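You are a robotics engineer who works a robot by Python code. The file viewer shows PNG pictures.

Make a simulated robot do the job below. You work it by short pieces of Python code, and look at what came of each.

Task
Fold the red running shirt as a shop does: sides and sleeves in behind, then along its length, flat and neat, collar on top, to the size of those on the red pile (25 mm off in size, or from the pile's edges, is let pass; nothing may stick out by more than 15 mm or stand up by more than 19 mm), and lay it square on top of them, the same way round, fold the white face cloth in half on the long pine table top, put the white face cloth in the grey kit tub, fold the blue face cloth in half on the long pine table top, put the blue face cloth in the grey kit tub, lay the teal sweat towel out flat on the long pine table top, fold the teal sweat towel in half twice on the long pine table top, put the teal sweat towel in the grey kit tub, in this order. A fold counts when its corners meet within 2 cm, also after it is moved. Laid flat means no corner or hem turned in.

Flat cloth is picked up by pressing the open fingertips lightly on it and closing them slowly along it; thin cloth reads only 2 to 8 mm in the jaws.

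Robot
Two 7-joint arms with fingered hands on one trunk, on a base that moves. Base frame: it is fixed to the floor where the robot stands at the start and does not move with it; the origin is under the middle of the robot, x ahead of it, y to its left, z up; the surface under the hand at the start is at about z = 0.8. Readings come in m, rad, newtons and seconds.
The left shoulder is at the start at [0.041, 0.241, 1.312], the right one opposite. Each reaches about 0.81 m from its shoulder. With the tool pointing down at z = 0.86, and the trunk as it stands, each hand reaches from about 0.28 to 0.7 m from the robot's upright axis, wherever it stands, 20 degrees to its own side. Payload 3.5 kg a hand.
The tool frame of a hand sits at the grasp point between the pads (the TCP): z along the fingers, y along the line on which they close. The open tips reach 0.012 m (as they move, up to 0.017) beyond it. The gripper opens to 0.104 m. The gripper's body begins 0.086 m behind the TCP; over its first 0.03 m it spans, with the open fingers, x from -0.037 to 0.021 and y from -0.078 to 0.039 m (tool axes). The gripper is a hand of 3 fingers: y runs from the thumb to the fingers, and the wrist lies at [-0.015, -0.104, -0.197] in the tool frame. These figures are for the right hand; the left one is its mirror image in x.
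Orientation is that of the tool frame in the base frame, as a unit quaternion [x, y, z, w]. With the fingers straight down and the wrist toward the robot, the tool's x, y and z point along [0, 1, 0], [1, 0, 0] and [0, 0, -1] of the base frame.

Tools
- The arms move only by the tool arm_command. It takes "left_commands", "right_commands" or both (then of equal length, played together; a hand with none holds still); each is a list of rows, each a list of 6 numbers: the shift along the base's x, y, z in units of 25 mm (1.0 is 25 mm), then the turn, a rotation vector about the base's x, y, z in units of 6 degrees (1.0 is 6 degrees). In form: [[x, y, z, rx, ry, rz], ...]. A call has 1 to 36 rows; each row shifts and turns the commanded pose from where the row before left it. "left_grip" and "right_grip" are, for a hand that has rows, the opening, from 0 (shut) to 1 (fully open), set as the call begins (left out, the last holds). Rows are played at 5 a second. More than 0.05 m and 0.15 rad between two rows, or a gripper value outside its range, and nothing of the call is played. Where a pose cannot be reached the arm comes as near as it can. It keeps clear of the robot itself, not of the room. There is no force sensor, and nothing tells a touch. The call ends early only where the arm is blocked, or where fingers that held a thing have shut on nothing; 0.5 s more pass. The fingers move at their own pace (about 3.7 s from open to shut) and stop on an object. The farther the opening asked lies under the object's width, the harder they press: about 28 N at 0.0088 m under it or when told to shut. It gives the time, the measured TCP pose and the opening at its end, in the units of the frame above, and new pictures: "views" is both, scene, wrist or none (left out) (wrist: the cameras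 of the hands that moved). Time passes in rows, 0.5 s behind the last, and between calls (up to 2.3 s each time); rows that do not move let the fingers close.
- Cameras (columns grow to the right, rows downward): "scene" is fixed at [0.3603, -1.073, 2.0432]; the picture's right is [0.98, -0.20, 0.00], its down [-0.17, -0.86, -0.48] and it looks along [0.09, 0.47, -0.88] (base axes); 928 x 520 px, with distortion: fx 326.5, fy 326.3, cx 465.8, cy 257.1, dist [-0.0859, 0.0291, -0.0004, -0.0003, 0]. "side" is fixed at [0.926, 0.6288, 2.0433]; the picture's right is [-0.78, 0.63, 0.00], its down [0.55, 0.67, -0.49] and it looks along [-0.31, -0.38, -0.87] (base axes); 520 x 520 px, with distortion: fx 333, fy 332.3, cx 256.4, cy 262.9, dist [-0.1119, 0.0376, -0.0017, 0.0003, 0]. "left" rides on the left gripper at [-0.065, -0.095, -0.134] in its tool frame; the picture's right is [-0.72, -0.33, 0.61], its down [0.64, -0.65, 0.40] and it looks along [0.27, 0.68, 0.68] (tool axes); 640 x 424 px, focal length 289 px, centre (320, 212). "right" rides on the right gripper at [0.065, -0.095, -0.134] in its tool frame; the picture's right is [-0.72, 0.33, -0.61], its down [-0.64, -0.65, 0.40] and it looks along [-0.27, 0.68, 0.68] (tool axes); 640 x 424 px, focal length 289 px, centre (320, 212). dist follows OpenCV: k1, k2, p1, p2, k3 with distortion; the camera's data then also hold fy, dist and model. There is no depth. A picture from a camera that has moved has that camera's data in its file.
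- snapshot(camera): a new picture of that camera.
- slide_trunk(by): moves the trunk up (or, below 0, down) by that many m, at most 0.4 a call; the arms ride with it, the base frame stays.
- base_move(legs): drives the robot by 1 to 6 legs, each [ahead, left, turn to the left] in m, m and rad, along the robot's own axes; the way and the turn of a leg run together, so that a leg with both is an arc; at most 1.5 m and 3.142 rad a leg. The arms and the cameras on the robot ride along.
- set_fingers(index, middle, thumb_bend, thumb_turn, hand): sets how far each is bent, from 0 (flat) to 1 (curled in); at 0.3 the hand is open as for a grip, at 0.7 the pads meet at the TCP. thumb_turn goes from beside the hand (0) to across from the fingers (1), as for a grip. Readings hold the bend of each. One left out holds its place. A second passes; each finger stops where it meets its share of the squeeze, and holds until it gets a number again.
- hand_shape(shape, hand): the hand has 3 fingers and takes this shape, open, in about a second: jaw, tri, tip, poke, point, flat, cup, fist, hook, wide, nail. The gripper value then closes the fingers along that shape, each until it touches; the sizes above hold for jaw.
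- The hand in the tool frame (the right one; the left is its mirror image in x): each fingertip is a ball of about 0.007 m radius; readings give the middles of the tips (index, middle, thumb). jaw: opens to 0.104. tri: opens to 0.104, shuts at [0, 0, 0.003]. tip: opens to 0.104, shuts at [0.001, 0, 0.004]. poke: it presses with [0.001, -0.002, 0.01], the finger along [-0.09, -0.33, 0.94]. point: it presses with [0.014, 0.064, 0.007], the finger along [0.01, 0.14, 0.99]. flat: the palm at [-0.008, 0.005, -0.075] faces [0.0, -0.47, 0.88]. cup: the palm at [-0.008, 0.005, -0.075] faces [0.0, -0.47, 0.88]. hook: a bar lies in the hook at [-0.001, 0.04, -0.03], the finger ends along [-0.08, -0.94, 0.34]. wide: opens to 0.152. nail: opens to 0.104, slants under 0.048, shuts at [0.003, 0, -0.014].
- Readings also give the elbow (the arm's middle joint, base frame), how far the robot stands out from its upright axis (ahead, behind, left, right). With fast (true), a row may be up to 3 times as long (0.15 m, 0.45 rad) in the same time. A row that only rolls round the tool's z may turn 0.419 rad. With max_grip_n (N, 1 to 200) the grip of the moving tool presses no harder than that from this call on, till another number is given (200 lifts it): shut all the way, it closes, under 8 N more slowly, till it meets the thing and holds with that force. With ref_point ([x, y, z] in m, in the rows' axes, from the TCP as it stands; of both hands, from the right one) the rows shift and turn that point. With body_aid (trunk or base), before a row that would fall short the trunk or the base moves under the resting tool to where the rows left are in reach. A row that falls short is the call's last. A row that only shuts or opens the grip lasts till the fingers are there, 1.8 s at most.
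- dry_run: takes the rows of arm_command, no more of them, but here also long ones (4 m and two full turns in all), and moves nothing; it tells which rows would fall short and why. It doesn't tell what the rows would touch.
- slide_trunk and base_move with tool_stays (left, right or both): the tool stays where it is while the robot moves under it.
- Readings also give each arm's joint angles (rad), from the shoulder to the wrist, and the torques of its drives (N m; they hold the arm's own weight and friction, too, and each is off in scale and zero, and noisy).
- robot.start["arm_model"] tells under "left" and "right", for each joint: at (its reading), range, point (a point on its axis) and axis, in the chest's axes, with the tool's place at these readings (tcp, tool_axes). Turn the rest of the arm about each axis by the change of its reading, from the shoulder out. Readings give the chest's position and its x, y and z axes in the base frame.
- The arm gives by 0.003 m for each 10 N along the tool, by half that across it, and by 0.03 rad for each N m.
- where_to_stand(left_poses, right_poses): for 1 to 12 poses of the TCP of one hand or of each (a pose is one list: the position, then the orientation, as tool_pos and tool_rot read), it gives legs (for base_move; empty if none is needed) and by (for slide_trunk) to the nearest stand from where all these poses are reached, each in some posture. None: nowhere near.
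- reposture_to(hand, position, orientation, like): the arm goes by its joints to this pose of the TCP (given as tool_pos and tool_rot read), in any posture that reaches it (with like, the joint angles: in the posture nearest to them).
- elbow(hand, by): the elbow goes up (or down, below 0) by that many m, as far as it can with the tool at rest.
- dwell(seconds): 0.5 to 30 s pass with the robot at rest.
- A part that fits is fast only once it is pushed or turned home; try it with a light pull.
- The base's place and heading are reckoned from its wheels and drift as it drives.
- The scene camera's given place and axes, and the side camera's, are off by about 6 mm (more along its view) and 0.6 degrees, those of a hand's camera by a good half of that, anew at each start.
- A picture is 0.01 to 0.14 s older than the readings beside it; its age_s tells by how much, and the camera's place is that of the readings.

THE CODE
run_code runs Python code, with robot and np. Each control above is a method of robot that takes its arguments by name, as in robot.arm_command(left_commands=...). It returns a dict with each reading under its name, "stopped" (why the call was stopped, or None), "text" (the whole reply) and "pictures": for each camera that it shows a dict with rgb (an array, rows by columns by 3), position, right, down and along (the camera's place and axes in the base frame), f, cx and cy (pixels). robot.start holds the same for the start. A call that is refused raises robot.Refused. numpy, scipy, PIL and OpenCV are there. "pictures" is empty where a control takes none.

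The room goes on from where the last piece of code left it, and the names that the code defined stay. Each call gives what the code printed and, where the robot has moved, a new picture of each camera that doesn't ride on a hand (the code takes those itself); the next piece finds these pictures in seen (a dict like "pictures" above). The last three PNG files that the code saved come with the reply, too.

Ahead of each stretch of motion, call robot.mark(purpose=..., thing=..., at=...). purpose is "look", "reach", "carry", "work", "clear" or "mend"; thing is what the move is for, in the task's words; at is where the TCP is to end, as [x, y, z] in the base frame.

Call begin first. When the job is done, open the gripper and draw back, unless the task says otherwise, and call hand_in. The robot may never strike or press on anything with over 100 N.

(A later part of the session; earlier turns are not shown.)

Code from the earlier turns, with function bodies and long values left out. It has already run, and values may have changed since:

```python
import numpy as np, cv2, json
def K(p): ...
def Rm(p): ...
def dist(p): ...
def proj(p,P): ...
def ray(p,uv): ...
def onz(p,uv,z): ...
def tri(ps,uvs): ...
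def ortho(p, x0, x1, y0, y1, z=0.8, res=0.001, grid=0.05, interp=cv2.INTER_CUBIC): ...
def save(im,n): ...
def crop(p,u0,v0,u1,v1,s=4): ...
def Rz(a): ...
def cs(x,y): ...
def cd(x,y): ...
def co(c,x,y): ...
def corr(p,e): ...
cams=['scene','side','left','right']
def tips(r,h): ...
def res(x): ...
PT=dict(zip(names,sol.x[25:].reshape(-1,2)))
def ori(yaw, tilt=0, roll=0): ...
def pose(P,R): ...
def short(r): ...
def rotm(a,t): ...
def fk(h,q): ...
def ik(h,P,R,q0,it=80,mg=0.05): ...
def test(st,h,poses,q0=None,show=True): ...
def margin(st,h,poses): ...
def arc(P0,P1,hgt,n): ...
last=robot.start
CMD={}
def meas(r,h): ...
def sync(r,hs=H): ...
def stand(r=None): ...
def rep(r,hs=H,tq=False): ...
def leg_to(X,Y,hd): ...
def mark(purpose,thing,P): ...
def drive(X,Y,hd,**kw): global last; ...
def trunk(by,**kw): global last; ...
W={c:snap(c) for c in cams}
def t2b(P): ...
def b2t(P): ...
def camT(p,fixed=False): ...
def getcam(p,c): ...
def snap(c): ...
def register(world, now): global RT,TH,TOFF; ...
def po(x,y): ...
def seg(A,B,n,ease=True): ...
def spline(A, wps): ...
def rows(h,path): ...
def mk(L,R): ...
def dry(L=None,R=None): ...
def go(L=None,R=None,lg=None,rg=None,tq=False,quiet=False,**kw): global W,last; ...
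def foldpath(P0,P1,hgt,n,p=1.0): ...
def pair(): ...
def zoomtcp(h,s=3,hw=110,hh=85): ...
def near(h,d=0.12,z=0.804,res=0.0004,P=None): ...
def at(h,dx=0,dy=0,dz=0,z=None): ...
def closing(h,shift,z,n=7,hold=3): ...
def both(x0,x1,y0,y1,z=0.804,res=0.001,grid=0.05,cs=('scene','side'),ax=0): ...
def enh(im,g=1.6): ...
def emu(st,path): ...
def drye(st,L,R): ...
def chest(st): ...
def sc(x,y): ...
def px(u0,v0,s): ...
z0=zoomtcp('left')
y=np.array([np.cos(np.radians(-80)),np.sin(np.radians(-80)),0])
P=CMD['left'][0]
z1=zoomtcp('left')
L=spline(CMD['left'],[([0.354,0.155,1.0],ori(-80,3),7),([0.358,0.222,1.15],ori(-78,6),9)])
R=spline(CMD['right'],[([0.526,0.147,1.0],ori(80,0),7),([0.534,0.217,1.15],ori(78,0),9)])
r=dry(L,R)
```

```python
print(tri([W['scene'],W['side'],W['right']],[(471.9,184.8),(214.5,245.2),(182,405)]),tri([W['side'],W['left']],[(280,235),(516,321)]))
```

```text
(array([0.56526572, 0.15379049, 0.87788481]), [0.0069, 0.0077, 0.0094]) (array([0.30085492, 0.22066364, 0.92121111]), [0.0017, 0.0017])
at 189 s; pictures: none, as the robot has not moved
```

```python
mark('carry','red running shirt',[0.37,-0.45,1.15])
s=stand();drive(s[0]+0.012,-0.59,10)
last=robot.dwell(seconds=1.5)
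for c in cams: W[c]=snap(c)
save(enh(pair(),1.4),'a');save(enh(np.hstack([crop(W['scene'],335,250,485,425,5),crop(W['side'],150,70,290,195,7)]),1.4),'b')
save(enh(np.hstack([ortho(W[c],0.2,0.7,-0.95,-0.35,z=0.836,res=0.0008) for c in('scene','left')]),1.4),'c')
```

```text
t 193.6 stopped None stand [ 1.000e-03 -5.940e-01  9.381e+00 -1.220e-01]
  left [ 0.3681 -0.4559  1.1491] d(mm) [0. 0. 0.] drot [0. 0. 0.] w 0.0 tipz [1.1383 1.1391 1.1384] q [ 1.56  0.68 -0.85  2.01  1.87 -1.44 -0.16]
  right [ 0.5422 -0.463   1.1498] d(mm) [0. 0. 0.] drot [0. 0. 0.] w 0.0 tipz [1.1371 1.1381 1.1391] q [ 1.87  0.17 -1.26  1.13  1.7  -1.31 -0.19]
at 196 s; pictures: scene, side, a.png, b.png, c.png
```

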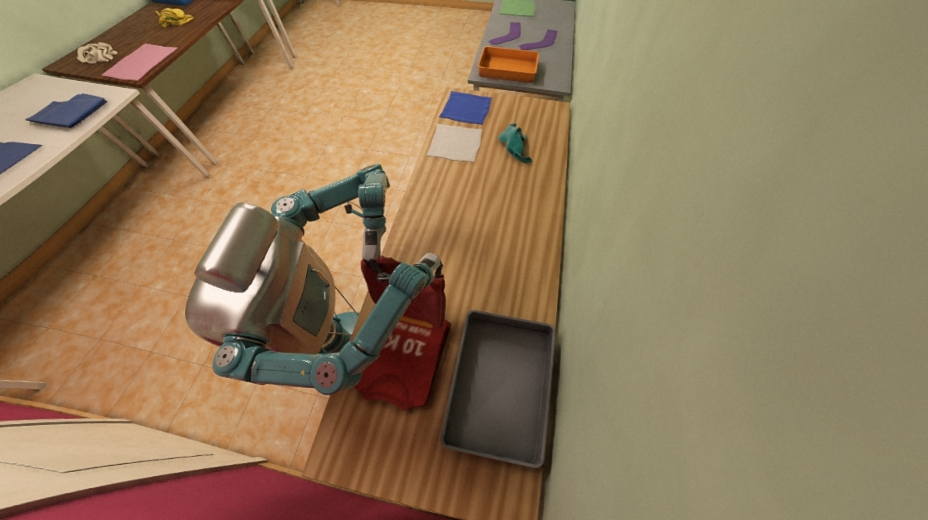

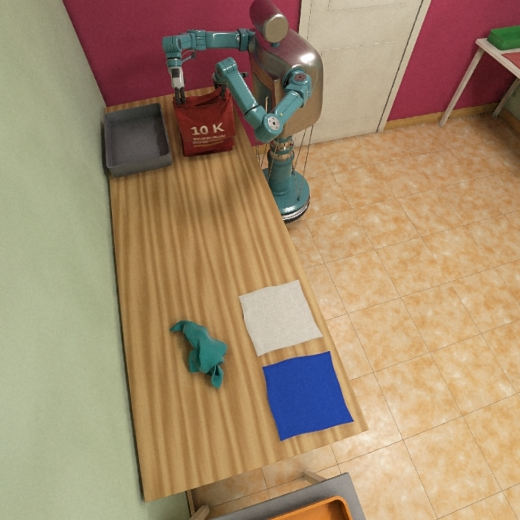

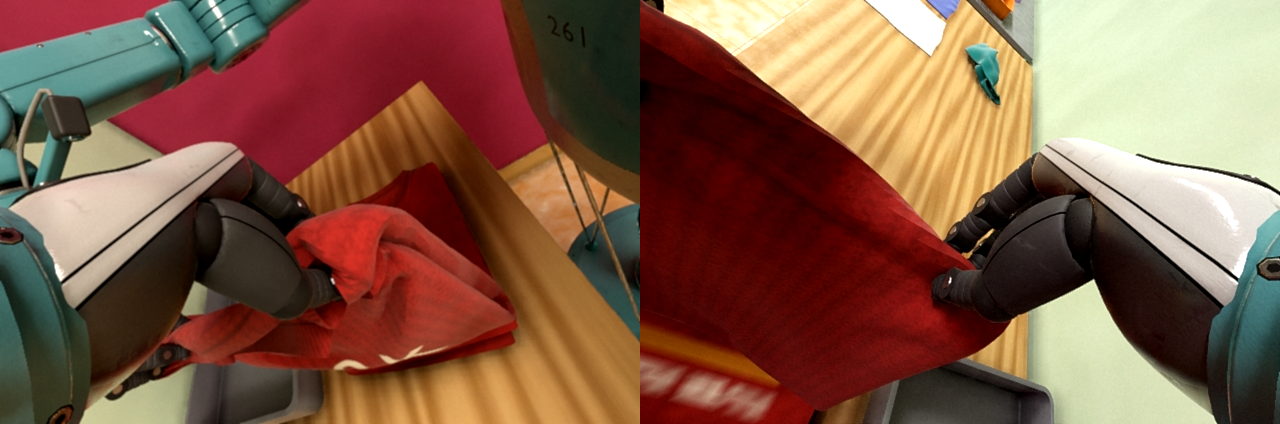

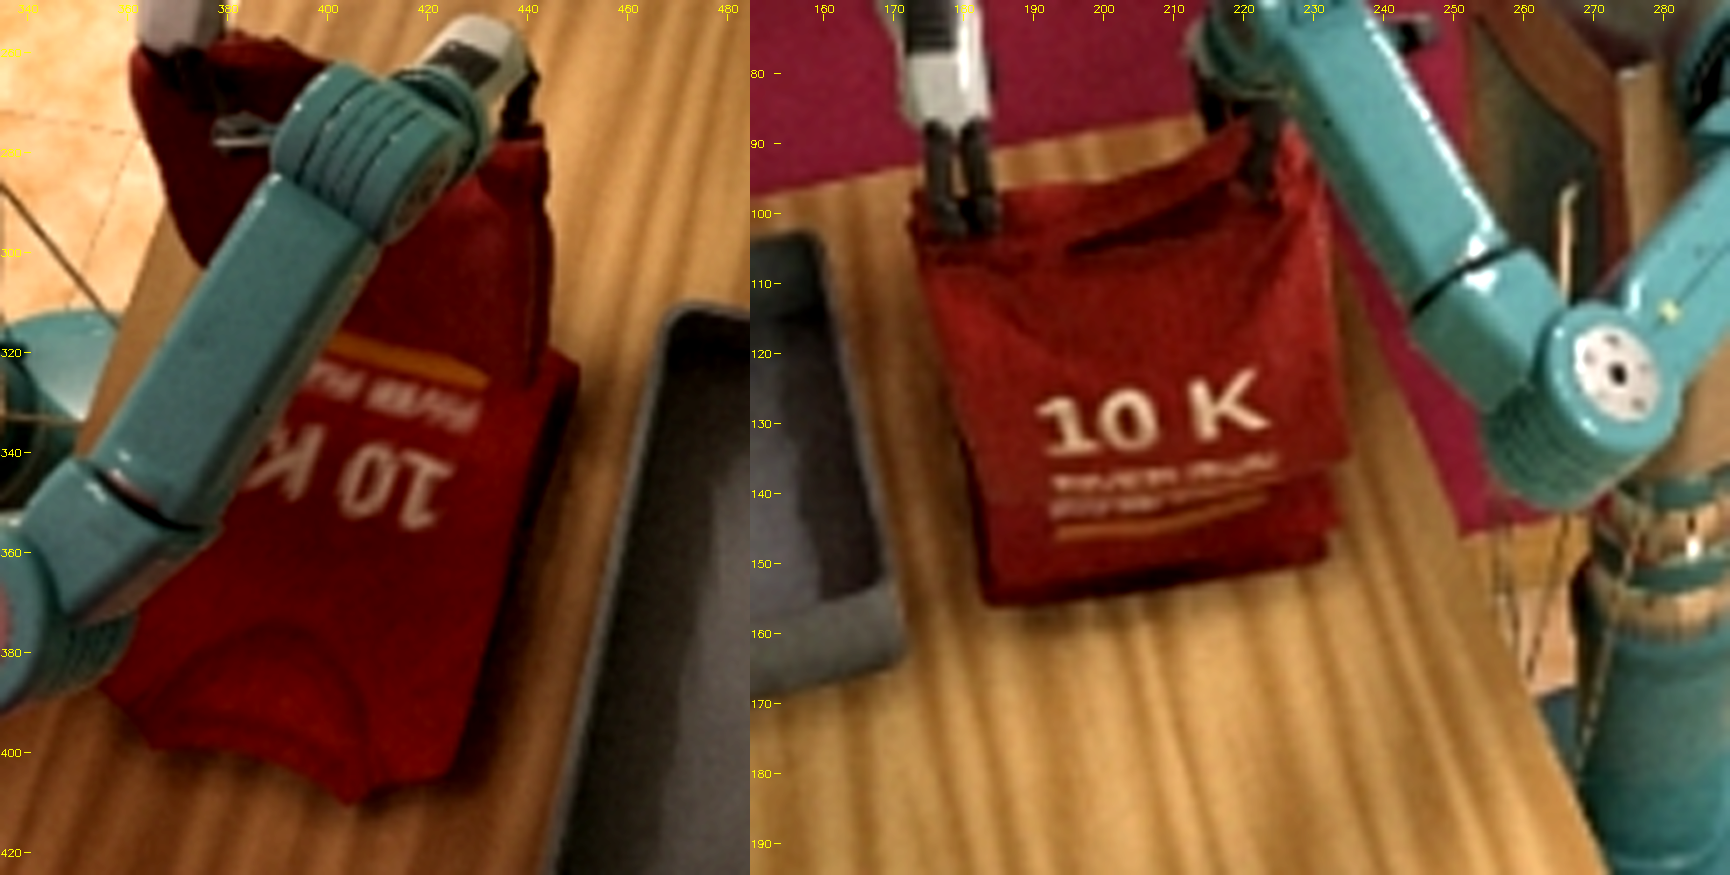

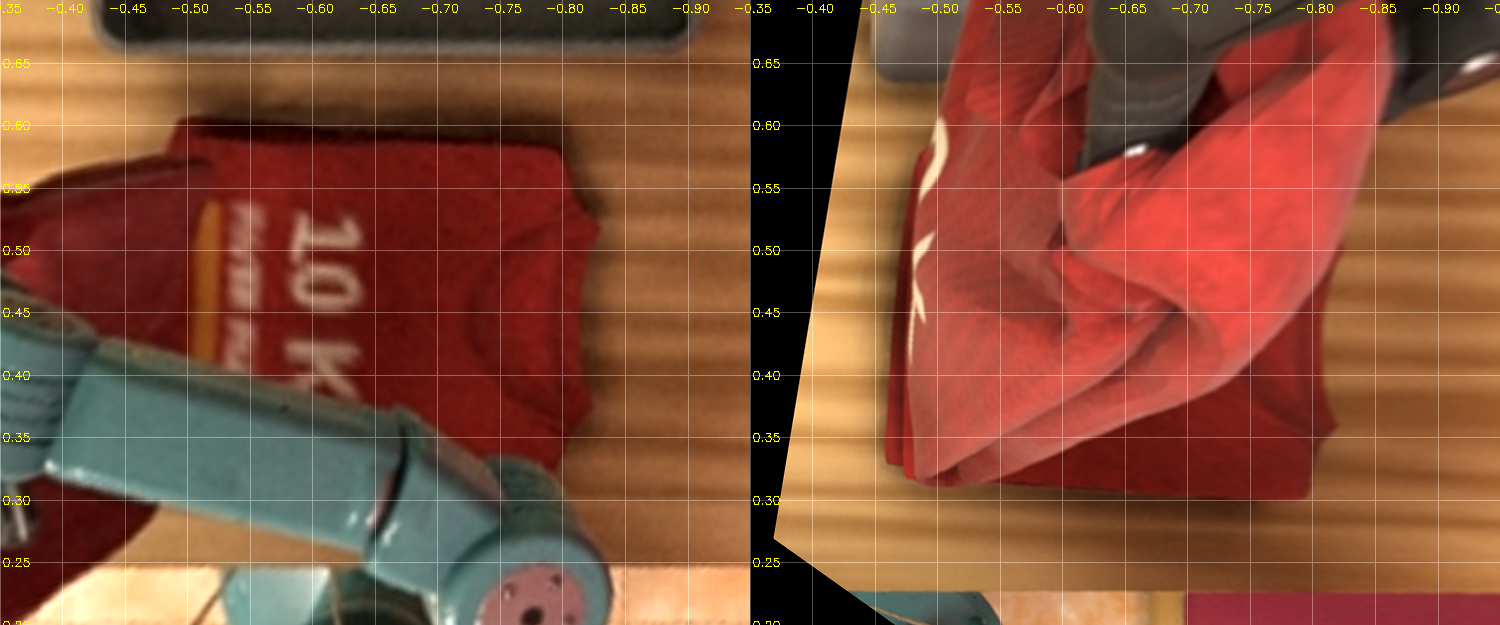

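```python
register([(0.308,-0.787),(0.325,-0.472)],[(0.299,-0.787),(0.316,-0.472)])
mark('carry','red running shirt',[0.36,-0.66,0.915])
L=spline(CMD['left'],[([0.381,-0.39,1.135],ori(-78,4),4),([0.381,-0.40,1.095],ori(-78,2),3),([0.376,-0.48,1.045],ori(-78,0),5),([0.368,-0.58,0.965],ori(-78,-4),6),([0.362,-0.66,0.91],ori(-78,-8),6)])
R=spline(CMD['right'],[([0.556,-0.402,1.135],ori(78,0),4),([0.556,-0.414,1.095],ori(78,0),3),([0.551,-0.496,1.045],ori(78,2),5),([0.543,-0.598,0.965],ori(78,6),6),([0.537,-0.68,0.91],ori(78,10),6)])
r=dry(L+[([0.356,-0.73,0.865],ori(-78,-10))],R+[([0.531,-0.75,0.865],ori(78,12))])
if 'fall short' not in r['text']:
    go(L,R,views='both');W['side']=snap('side')
    save(enh(pair(),1.4),'a');save(enh(np.hstack([crop(W['scene'],335,270,485,425,5),crop(W['side'],150,70,290,180,7)[:,:]][:1]+[cv2.resize(crop(W['side'],160,80,260,180,7),(775,775))]),1.4),'b')
    save(enh(both(0.25,0.68,-0.9,-0.33,ax=1,res=0.0008,z=0.845),1.4),'c')
```

```text
reg 0.0 [-0.009  0.     0.   ] res [[0.0, 0.0], [0.0, 0.0]]
every row is in reach
left fingertips at the last pose, as now bent (base frame): [[0.035, -0.816, 0.859], [0.05, -0.818, 0.861], [0.046, -0.798, 0.865]]
right fingertips at the last pose, as now bent (base frame): [[0.196, -0.886, 0.861], [0.212, -0.897, 0.861], [0.191, -0.908, 0.859]]
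t 200.8 stopped None stand [ 9.000e-03 -5.940e-01  9.381e+00 -1.220e-01]
  left [ 0.3632 -0.6592  0.9105] d(mm) [1.2 0.8 0.5] drot [-0.  -0.1 -0.2] w 0.0 tipz [0.8979 0.8989 0.9031] q [ 1.29  0.06 -1.4   1.79  1.12 -1.29  0.13]
  right [ 0.5368 -0.6798  0.9097] d(mm) [-0.2  0.2 -0.3] drot [-0.3 -0.1 -0. ] w 0.0 tipz [0.8981 0.899  0.8979] q [ 1.26  0.96 -1.3   1.74  1.76 -0.8  -0.65]
at 202 s; pictures: scene, side, a.png, b.png, c.png
```

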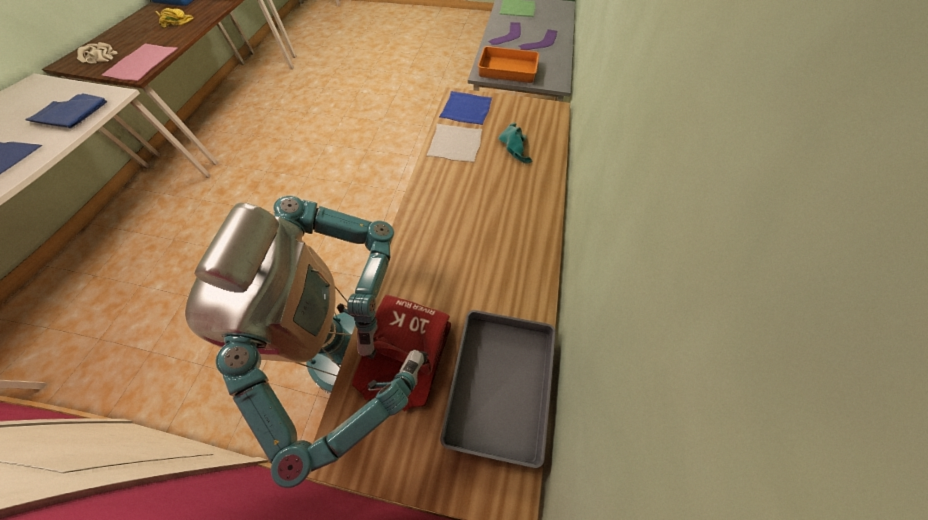

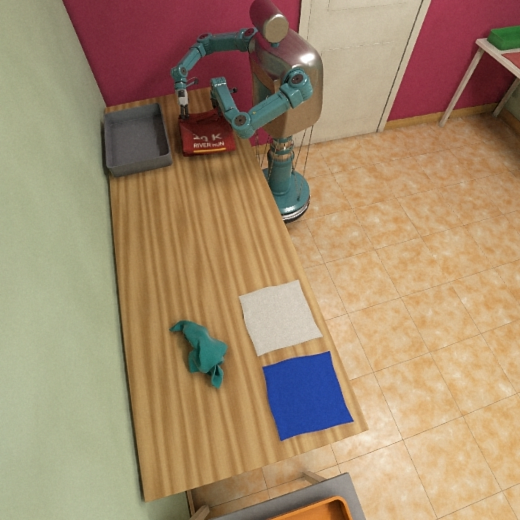

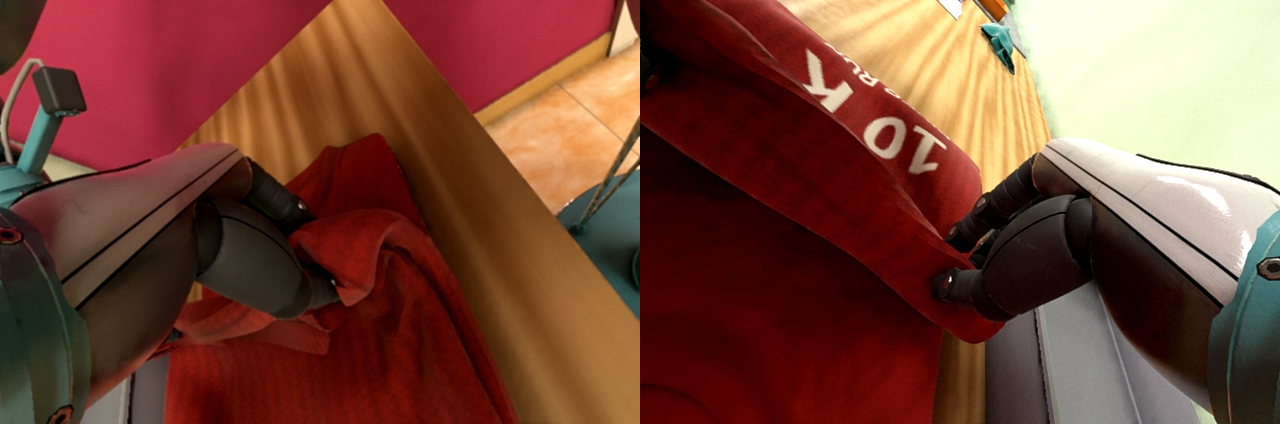

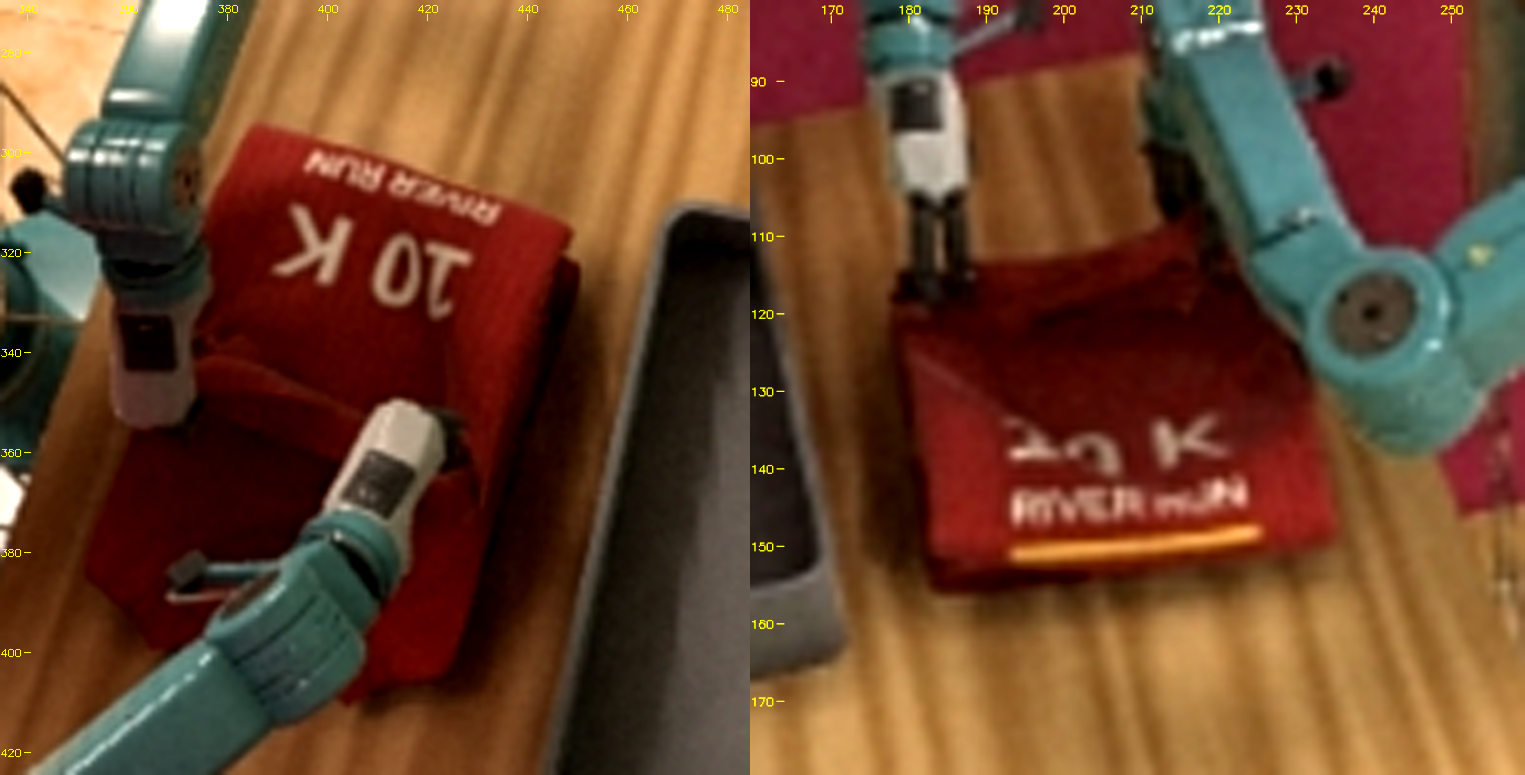

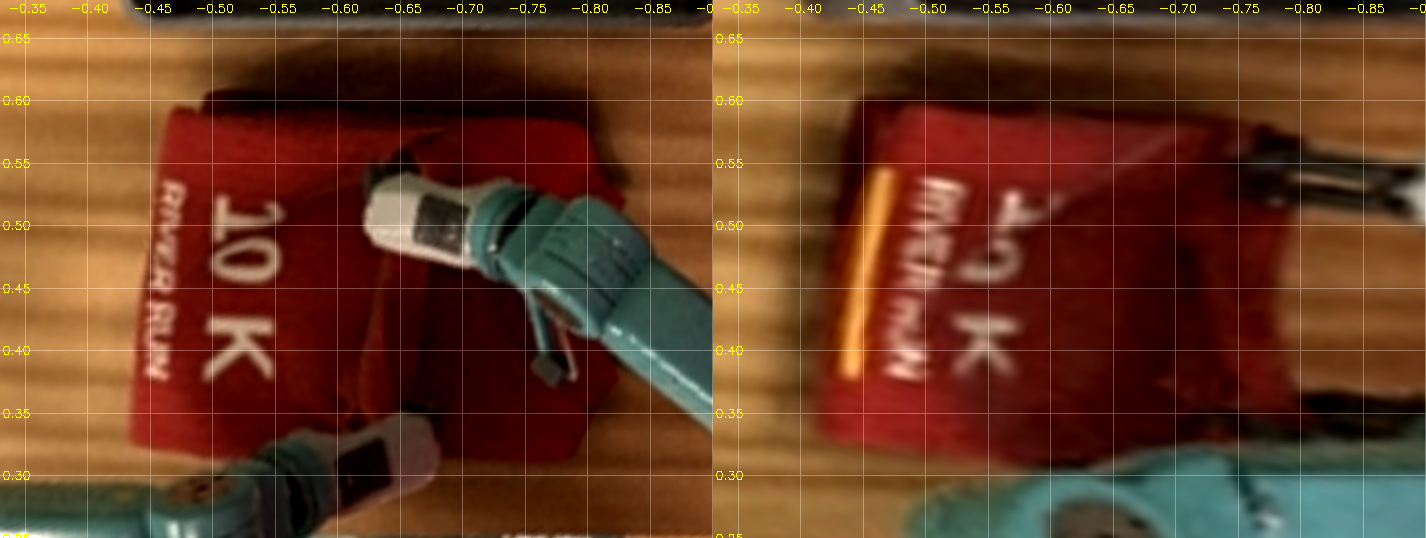

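```python
print(CMD)
print(stand())
```

```text
{'left': (array([ 0.362, -0.66 ,  0.91 ]), array([[ 9.78147601e-01,  2.05888309e-01, -2.89357147e-02],
       [ 2.07911691e-01, -9.68628336e-01,  1.36131835e-01],
       [ 5.20417043e-18, -1.39173101e-01, -9.90268069e-01]])), 'right': (array([ 0.537, -0.68 ,  0.91 ]), array([[-0.9781476 ,  0.20475305,  0.03610349],
       [ 0.20791169,  0.96328734,  0.16985355],
       [ 0.        ,  0.17364818, -0.98480775]]))}
(np.float64(0.009496775588045158), np.float64(-0.594034811736264), np.float64(9.38092779138028), -0.12249999999999983)
at 202 s; pictures: none, as the robot has not moved
```

```python
for c in ['scene','side','left','right']: W[c]=snap(c)
save(np.hstack([crop(W['scene'],440,180,680,400,4)]),'a.png')
save(both(0.22,0.70,-0.92,-0.36,z=0.84,res=0.0008,ax=0),'b.png')
save(pair(),'c.png')
```

```text
at 207 s; pictures: a.png.png, b.png.png, c.png.png
```

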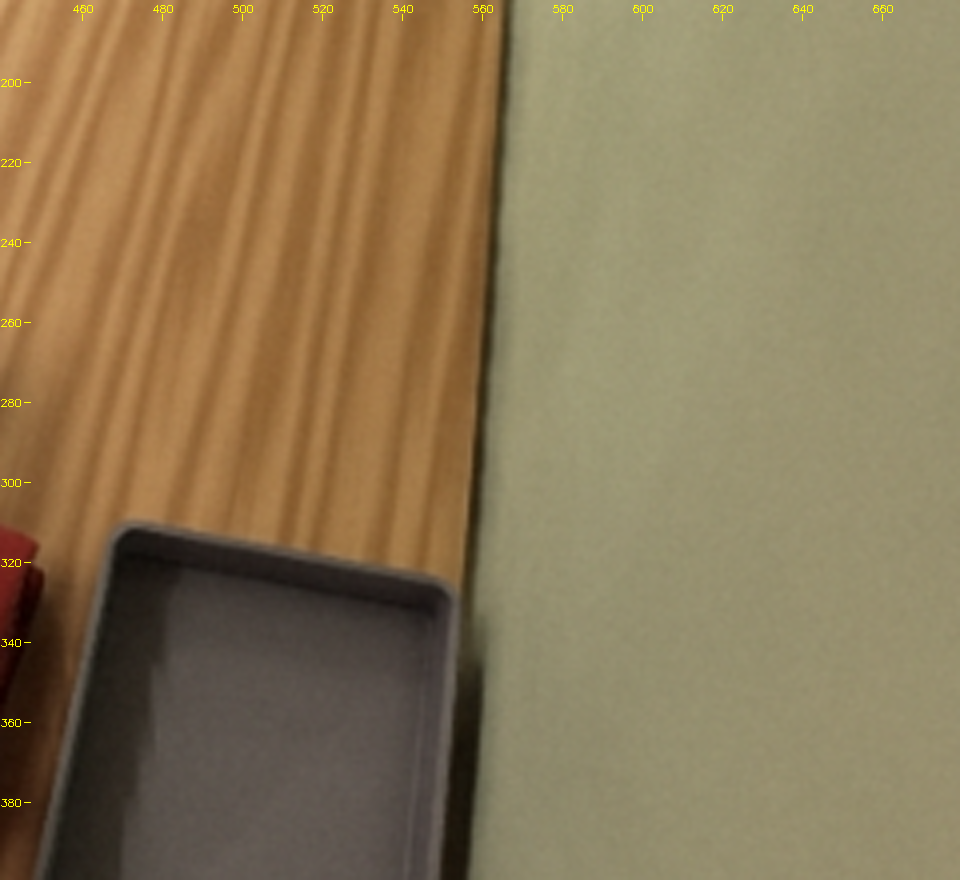

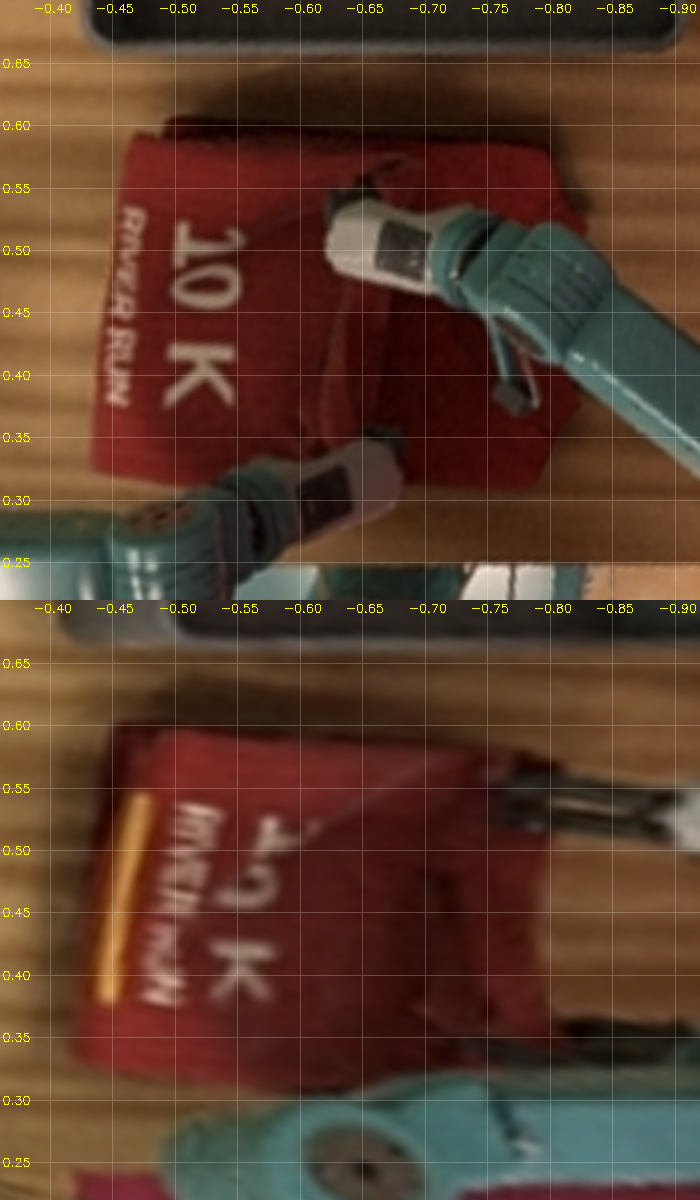

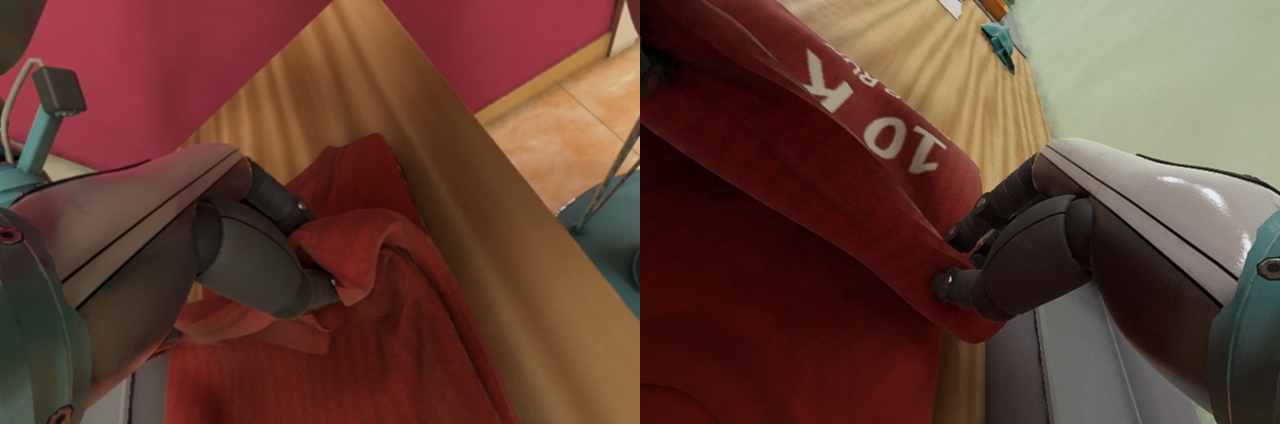

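```python
for c in ['scene','side']:
    print(c, np.round(proj(W[c],np.array([[0.325,-0.43,0.84],[0.593,-0.465,0.84],[0.31,-0.8,0.84],[0.59,-0.8,0.84]])),1).tolist())
save(crop(W['scene'],340,280,470,420,7),'a')
uv=proj(W['side'],np.array([[0.45,-0.6,0.84]]))[0].astype(int)
save(crop(W['side'],uv[0]-55,uv[1]-50,uv[0]+55,uv[1]+60,8),'b')
print(uv)
```

```text
scene [[385.7, 293.7], [449.0, 315.0], [349.6, 387.9], [426.3, 406.2]]
side [[235.7, 148.0], [184.5, 154.1], [222.5, 107.1], [175.5, 116.2]]
[206 132]
at 207 s; pictures: a.png, b.png
```

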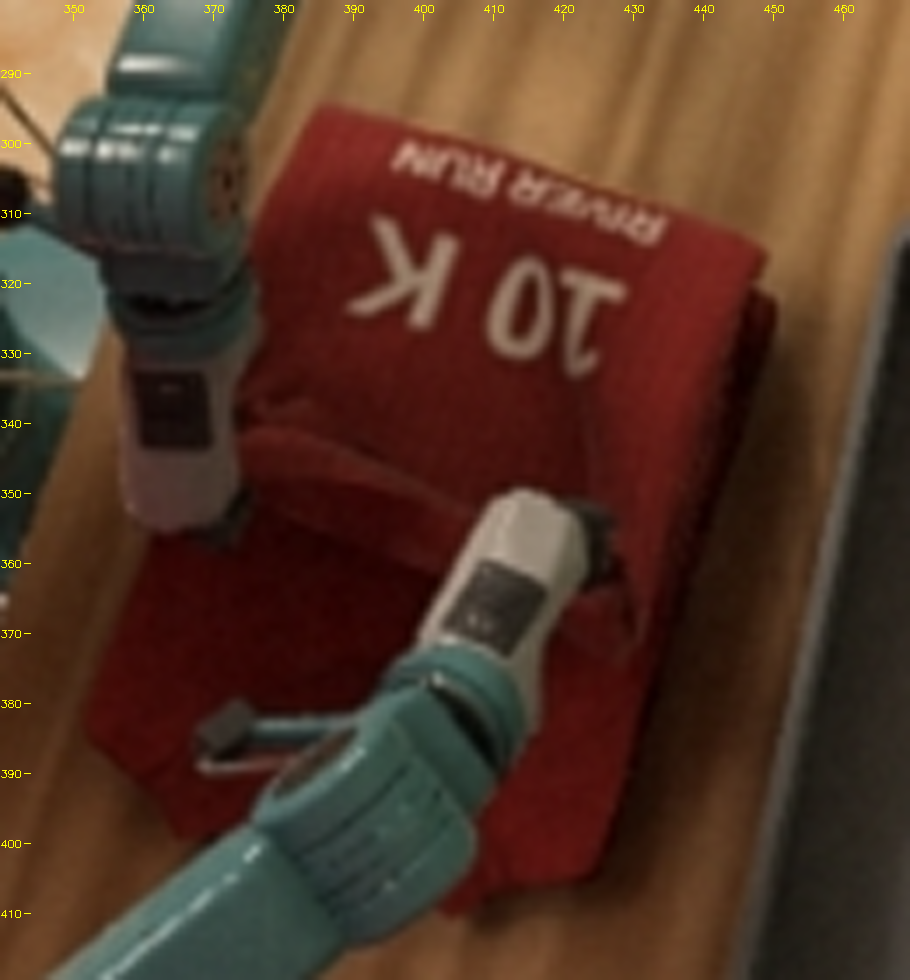

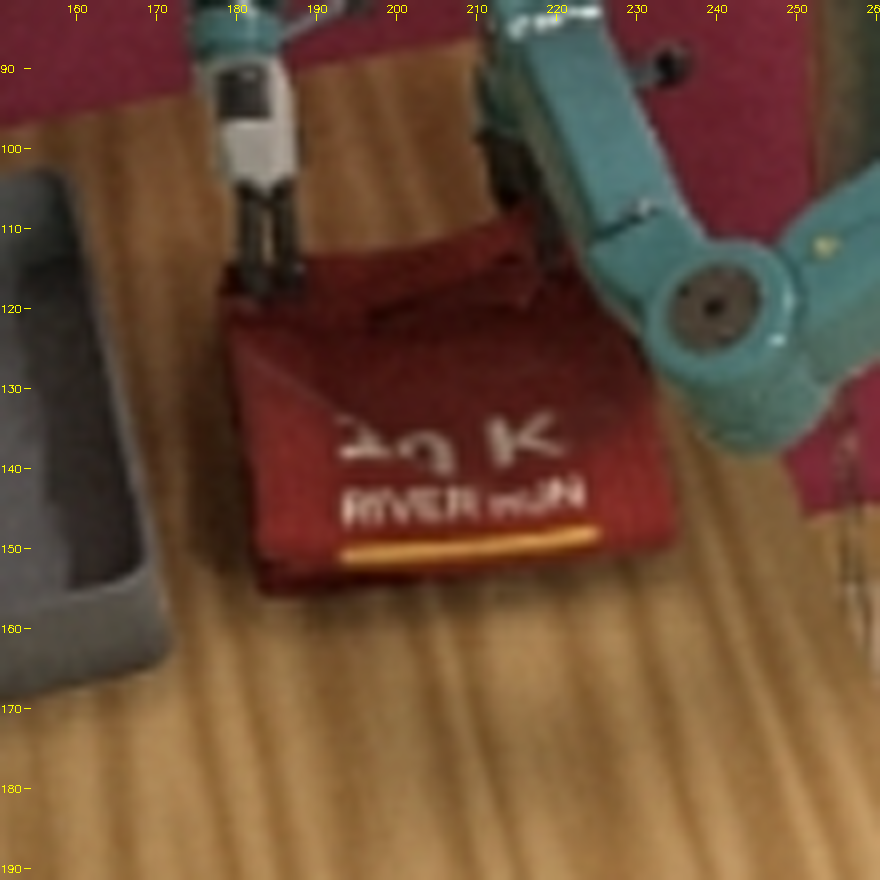

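```python
a=px(340,280,7);b=px(151,82,8)
cs=[W['scene'],W['side']]
for n,p,q in [('R',a(665,230),b(343,510)),('N',a(394,155),b(585,493)),('K top right',a(352,297),b(553,417)),('K bot right',a(374,220),b(563,449)),('1 base',a(625,290),b(340,452)),('far corner',a(765,255),b(260,555)),('near corner',a(320,104),b(676,535))]:
    X,e=tri(cs,[p,q]);print(n,np.round(X,3),e)
for z in (0.83,0.84,0.85):
    print(z,np.round(onz(W['side'],[b(340,557),b(598,533),b(676,545),b(262,562),b(262,595)],z),3).tolist())
print(PT if len(str(PT))<2500 else list(PT))
```

```text
R [ 0.54  -0.477  0.874] [0.0017, 0.0017]
N [ 0.381 -0.461  0.861] [0.0001, 0.0001]
K top right [ 0.384 -0.544  0.86 ] [0.0005, 0.0005]
K bot right [ 0.385 -0.502  0.867] [0.0013, 0.0013]
1 base [ 0.531 -0.518  0.888] [0.0004, 0.0004]
far corner [ 0.596 -0.474  0.855] [0.001, 0.001]
near corner [ 0.326 -0.432  0.837] [0.0027, 0.0027]
0.83 [[0.546, -0.485, 0.83], [0.376, -0.457, 0.83], [0.329, -0.43, 0.83], [0.596, -0.497, 0.83], [0.602, -0.465, 0.83]]
0.84 [[0.546, -0.474, 0.84], [0.378, -0.445, 0.84], [0.332, -0.419, 0.84], [0.596, -0.485, 0.84], [0.602, -0.453, 0.84]]
0.85 [[0.547, -0.462, 0.85], [0.38, -0.434, 0.85], [0.334, -0.407, 0.85], [0.597, -0.473, 0.85], [0.602, -0.442, 0.85]]
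{'cn': array([0.53941672, 0.29942816]), 'cf': array([0.69243292, 0.30006506]), 'fst': array([0.99712156, 0.1263672 ]), 'fsl': array([ 0.91296775, -0.00543752]), 'fa': array([0.86624084, 0.01225884]), 'fh': array([ 0.8651379, -0.4003333]), 'nh': array([ 0.37159052, -0.40185434]), 'na': array([0.36873723, 0.01139202]), 'nsl': array([ 0.3247492 , -0.00742769]), 'nst': array([0.23790264, 0.12802004]), 'wfr': array([0.52773201, 0.38119609]), 'wnr': array([0.26495496, 0.3790432 ]), 'wnl': array([0.26190674, 0.63709192]), 'wfl': array([0.52399608, 0.64158673]), 'bfr': array([0.51887064, 0.68036081]), 'bnr': array([0.257278  , 0.69563262]), 'bnl': array([0.27090126, 0.95448953]), 'bfl': array([0.53090136, 0.93965486])}
at 207 s; pictures: none, as the robot has not moved
```

```python
L=seg(CMD['left'],(np.array([0.357,-0.718,0.875]),ori(-78,-10)),8)
R=seg(CMD['right'],(np.array([0.532,-0.735,0.875]),ori(78,12)),8)
mark('carry','red running shirt',R[-1][0])
go(L,R,views='both');W['side']=snap('side')
save(crop(W['scene'],340,280,470,420,7),'a')
save(crop(W['side'],151,82,261,192,8),'b')
save(pair(),'c')
```

```text
t 209.6 stopped None stand [ 9.000e-03 -5.940e-01  9.381e+00 -1.210e-01]
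  left [ 0.3578 -0.7166  0.8754] d(mm) [0.8 1.4 0.4] drot [ 0.1 -0.2 -0.1] w 0.0 tipz [0.8626 0.8636 0.8686] q [ 1.3  -0.14 -1.53  1.57  1.09 -1.2   0.16]
  right [ 0.5316 -0.7339  0.8756] d(mm) [-0.4  1.1  0.6] drot [ 0.1 -0.   0.1] w 0.0 tipz [0.8642 0.8652 0.8627] q [ 1.1   1.07 -1.23  1.68  1.95 -0.77 -0.95]
at 211 s; pictures: scene, side, a.png, b.png, c.png
```

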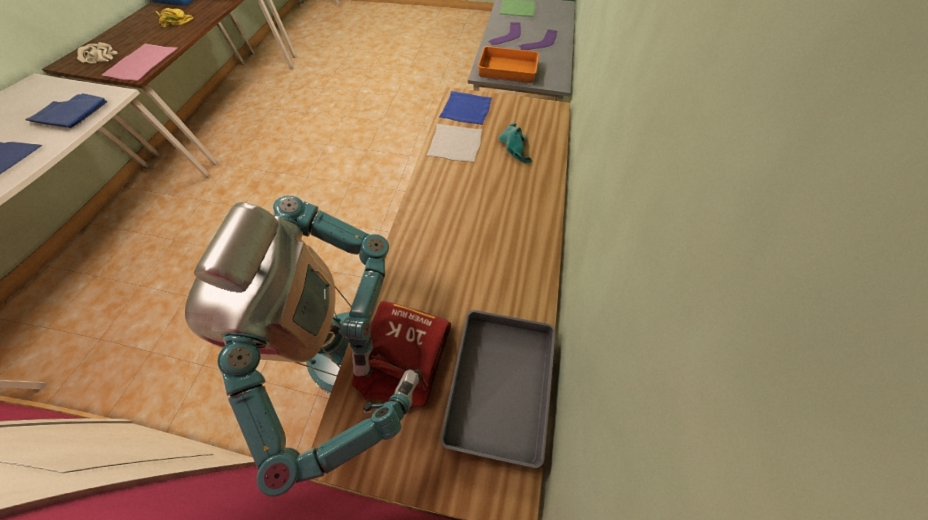

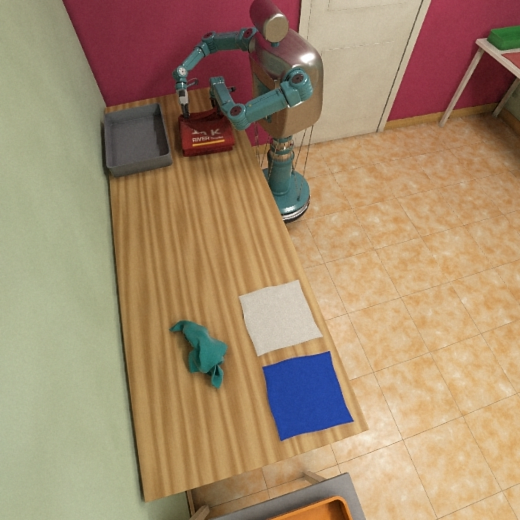

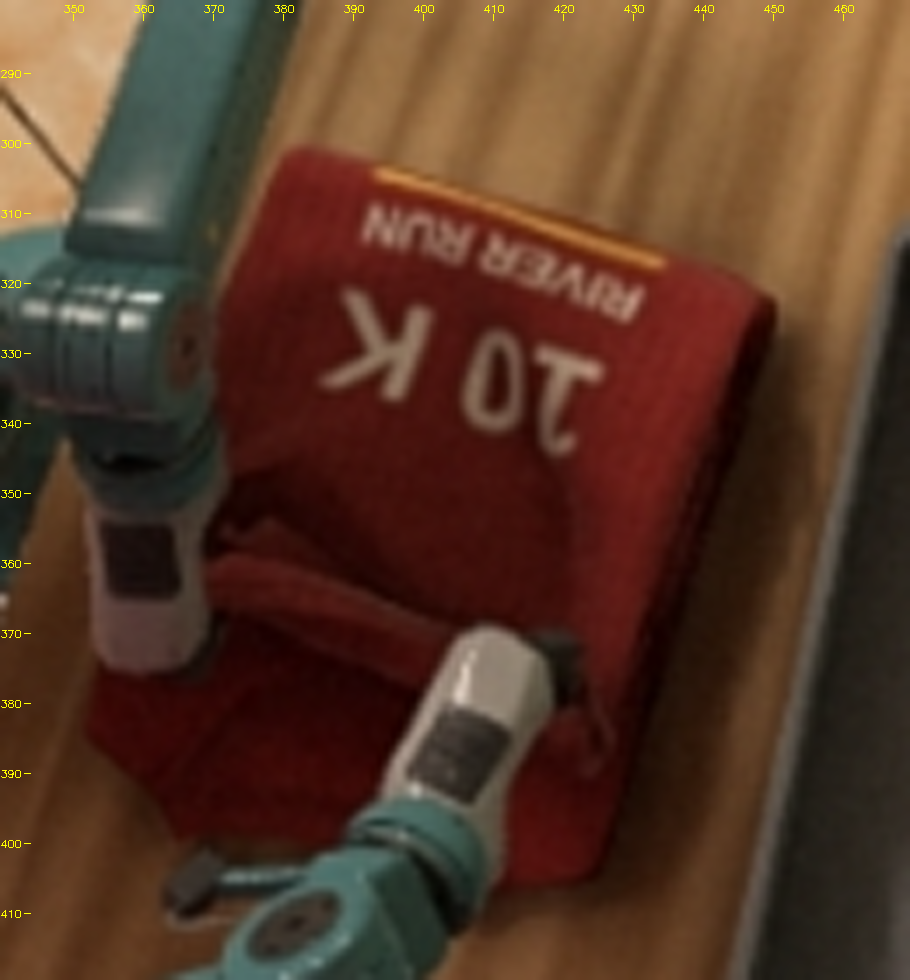

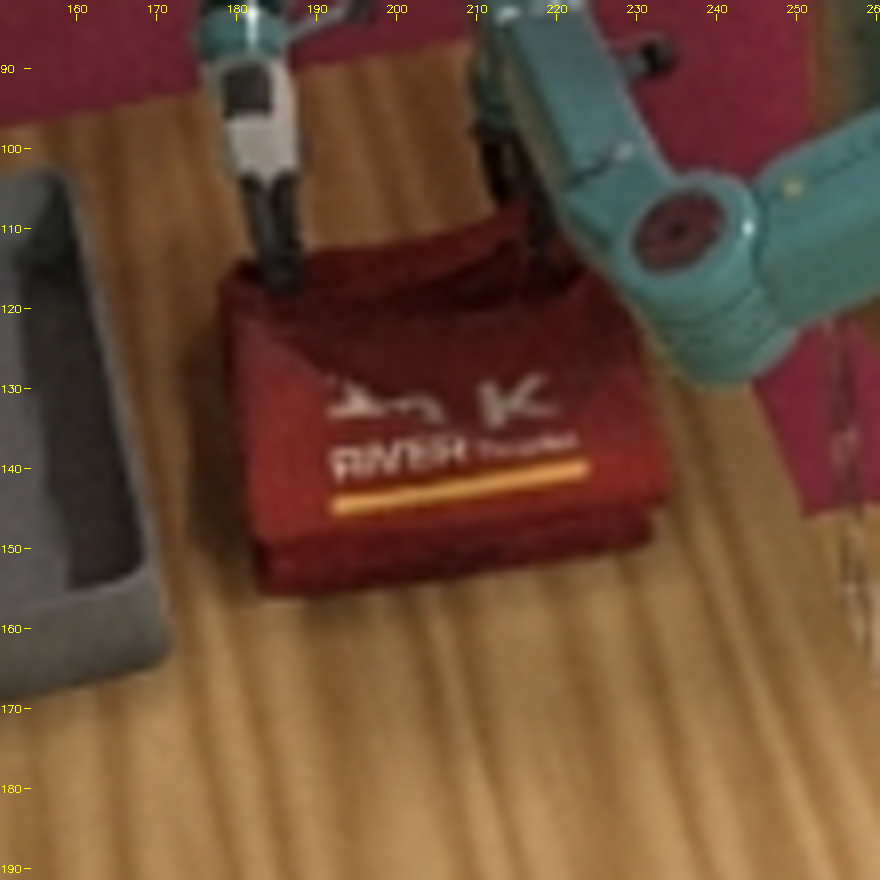

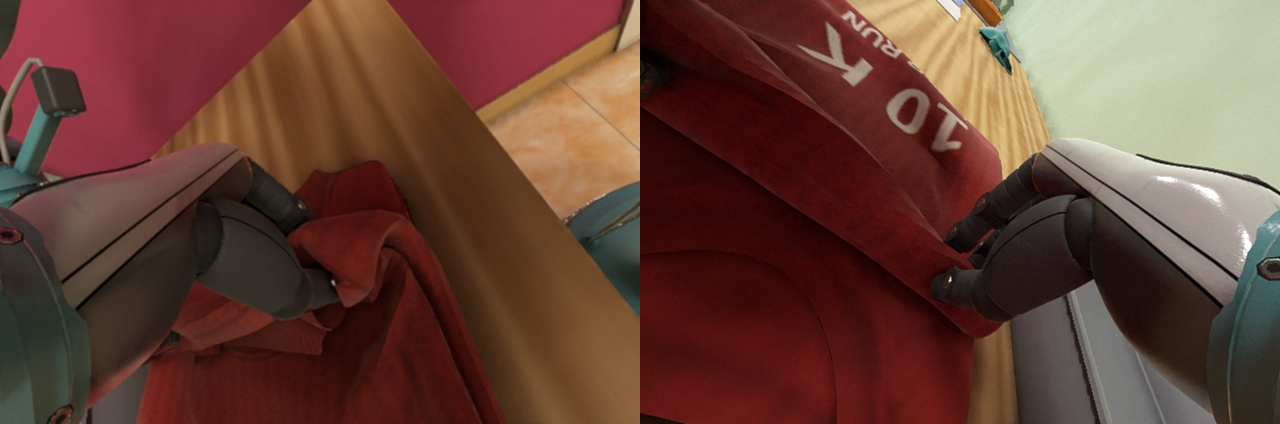

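```python
cs=[W['scene'],W['side']]
for n,p,q in [('R',a(640,305),b(332,465)),('N',a(365,225),b(579,440)),('bar far',a(664,264),b(331,507)),('bar near',a(374,172),b(590,467)),('K top right',a(322,385),b(545,378)),('K bot right',a(343,291),b(560,410)),('1 base',a(602,375),b(328,412)),('1 top',a(572,453),b(330,380)),('near corner',a(290,148),b(667,497)),('far corner',a(757,290),b(250,535))]:
    X,e=tri(cs,[p,q]);print(n,np.round(X,3),e)
save(both(0.24,0.66,-0.88,-0.40,z=0.85,res=0.0008,ax=1),'a')
save(enh(W['right']['rgb'],1.6) if False else cv2.resize(enh(W['right']['rgb'],0.6),None,fx=1.8,fy=1.8),'b')
```

```text
R [ 0.538 -0.521  0.876] [0.001, 0.001]
N [ 0.377 -0.505  0.867] [0.0028, 0.0028]
bar far [ 0.544 -0.493  0.866] [0.0002, 0.0002]
bar near [ 0.375 -0.476  0.869] [0.0011, 0.0011]
K top right [ 0.38  -0.592  0.855] [0.0007, 0.0007]
K bot right [ 0.379 -0.543  0.865] [0.0, 0.0]
1 base [ 0.531 -0.563  0.885] [0.0, 0.0]
1 top [ 0.524 -0.604  0.878] [0.0009, 0.0009]
near corner [ 0.322 -0.464  0.844] [0.0046, 0.0046]
far corner [ 0.598 -0.494  0.856] [0.0024, 0.0024]
at 211 s; pictures: a.png, b.png
```

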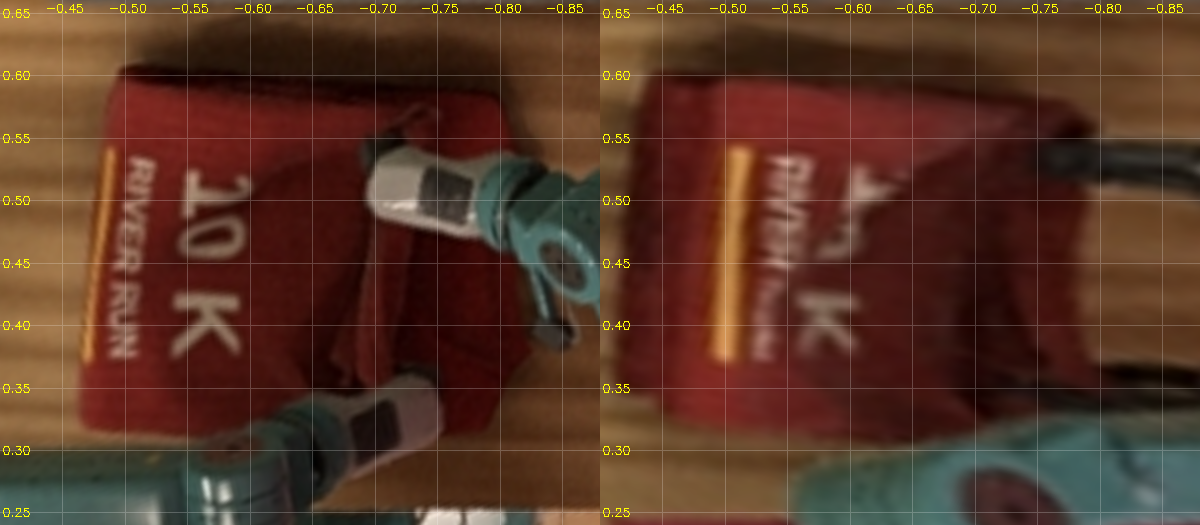

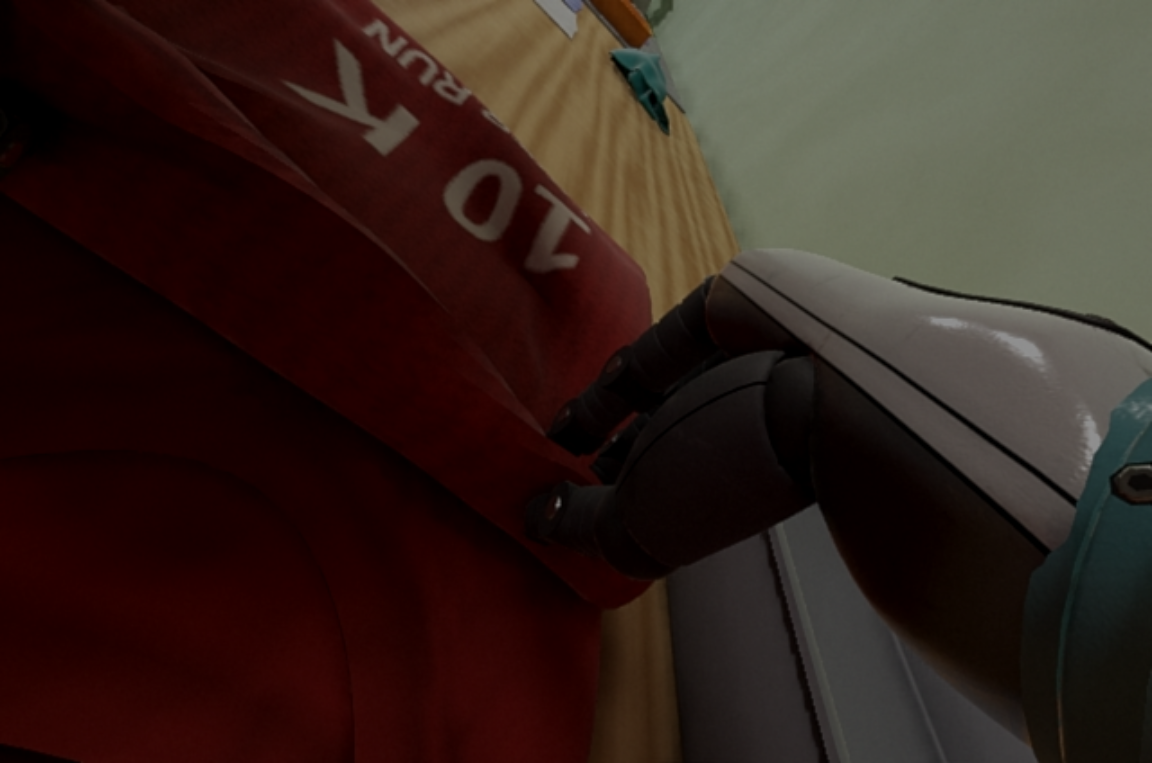

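```python
L=seg(CMD['left'],(np.array([0.356,-0.737,0.861]),ori(-78,-12)),5)
R=seg(CMD['right'],(np.array([0.533,-0.742,0.861]),ori(78,12)),5)
mark('carry','red running shirt',R[-1][0])
go(L,R,views='both',tq=True);W['side']=snap('side')
save(np.hstack([crop(W['scene'],340,280,470,420,6),crop(W['side'],151,82,261,187,8)]),'a')
def gam(im,g=0.6): return (255*(im/255.)**g).astype(np.uint8)
save(cv2.resize(gam(W['left']['rgb']),None,fx=1.8,fy=1.8),'b')
save(cv2.resize(gam(W['right']['rgb']),None,fx=1.8,fy=1.8),'c')
```

```text
t 212.9 stopped None stand [ 9.000e-03 -5.940e-01  9.381e+00 -1.210e-01]
  left [ 0.3566 -0.7351  0.8629] d(mm) [0.6 1.9 1.9] drot [ 0.3 -0.4 -0. ] w 0.0 tipz [0.8492 0.8502 0.8566] q [ 1.29 -0.23 -1.55  1.44  1.09 -1.2   0.14]
    tq [10.78, -3.9, 4.51, 2.74, 0.8, 0.88, 0.45] tips [[-0.0069, 0.0061, 0.0055], [0.0085, 0.0073, 0.0043], [0.0032, -0.0138, 0.0023]] bend [0.69, 0.7, 0.66, 1.0]
  right [ 0.5333 -0.739   0.8673] d(mm) [0.3 3.  6.3] drot [ 0.5 -0.5  0.1] w 0.0 tipz [0.857  0.8564 0.8529] q [ 1.08  1.07 -1.22  1.66  1.97 -0.76 -1.01]
    tq [5.11, 6.34, 2.16, -1.22, -1.12, -0.17, -0.27] tips [[0.0063, 0.004, 0.0042], [-0.0078, 0.0046, 0.0051], [-0.0017, -0.0157, 0.0041]] bend [0.7, 0.7, 0.66, 1.0]
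at 214 s; pictures: scene, side, a.png, b.png, c.png
```

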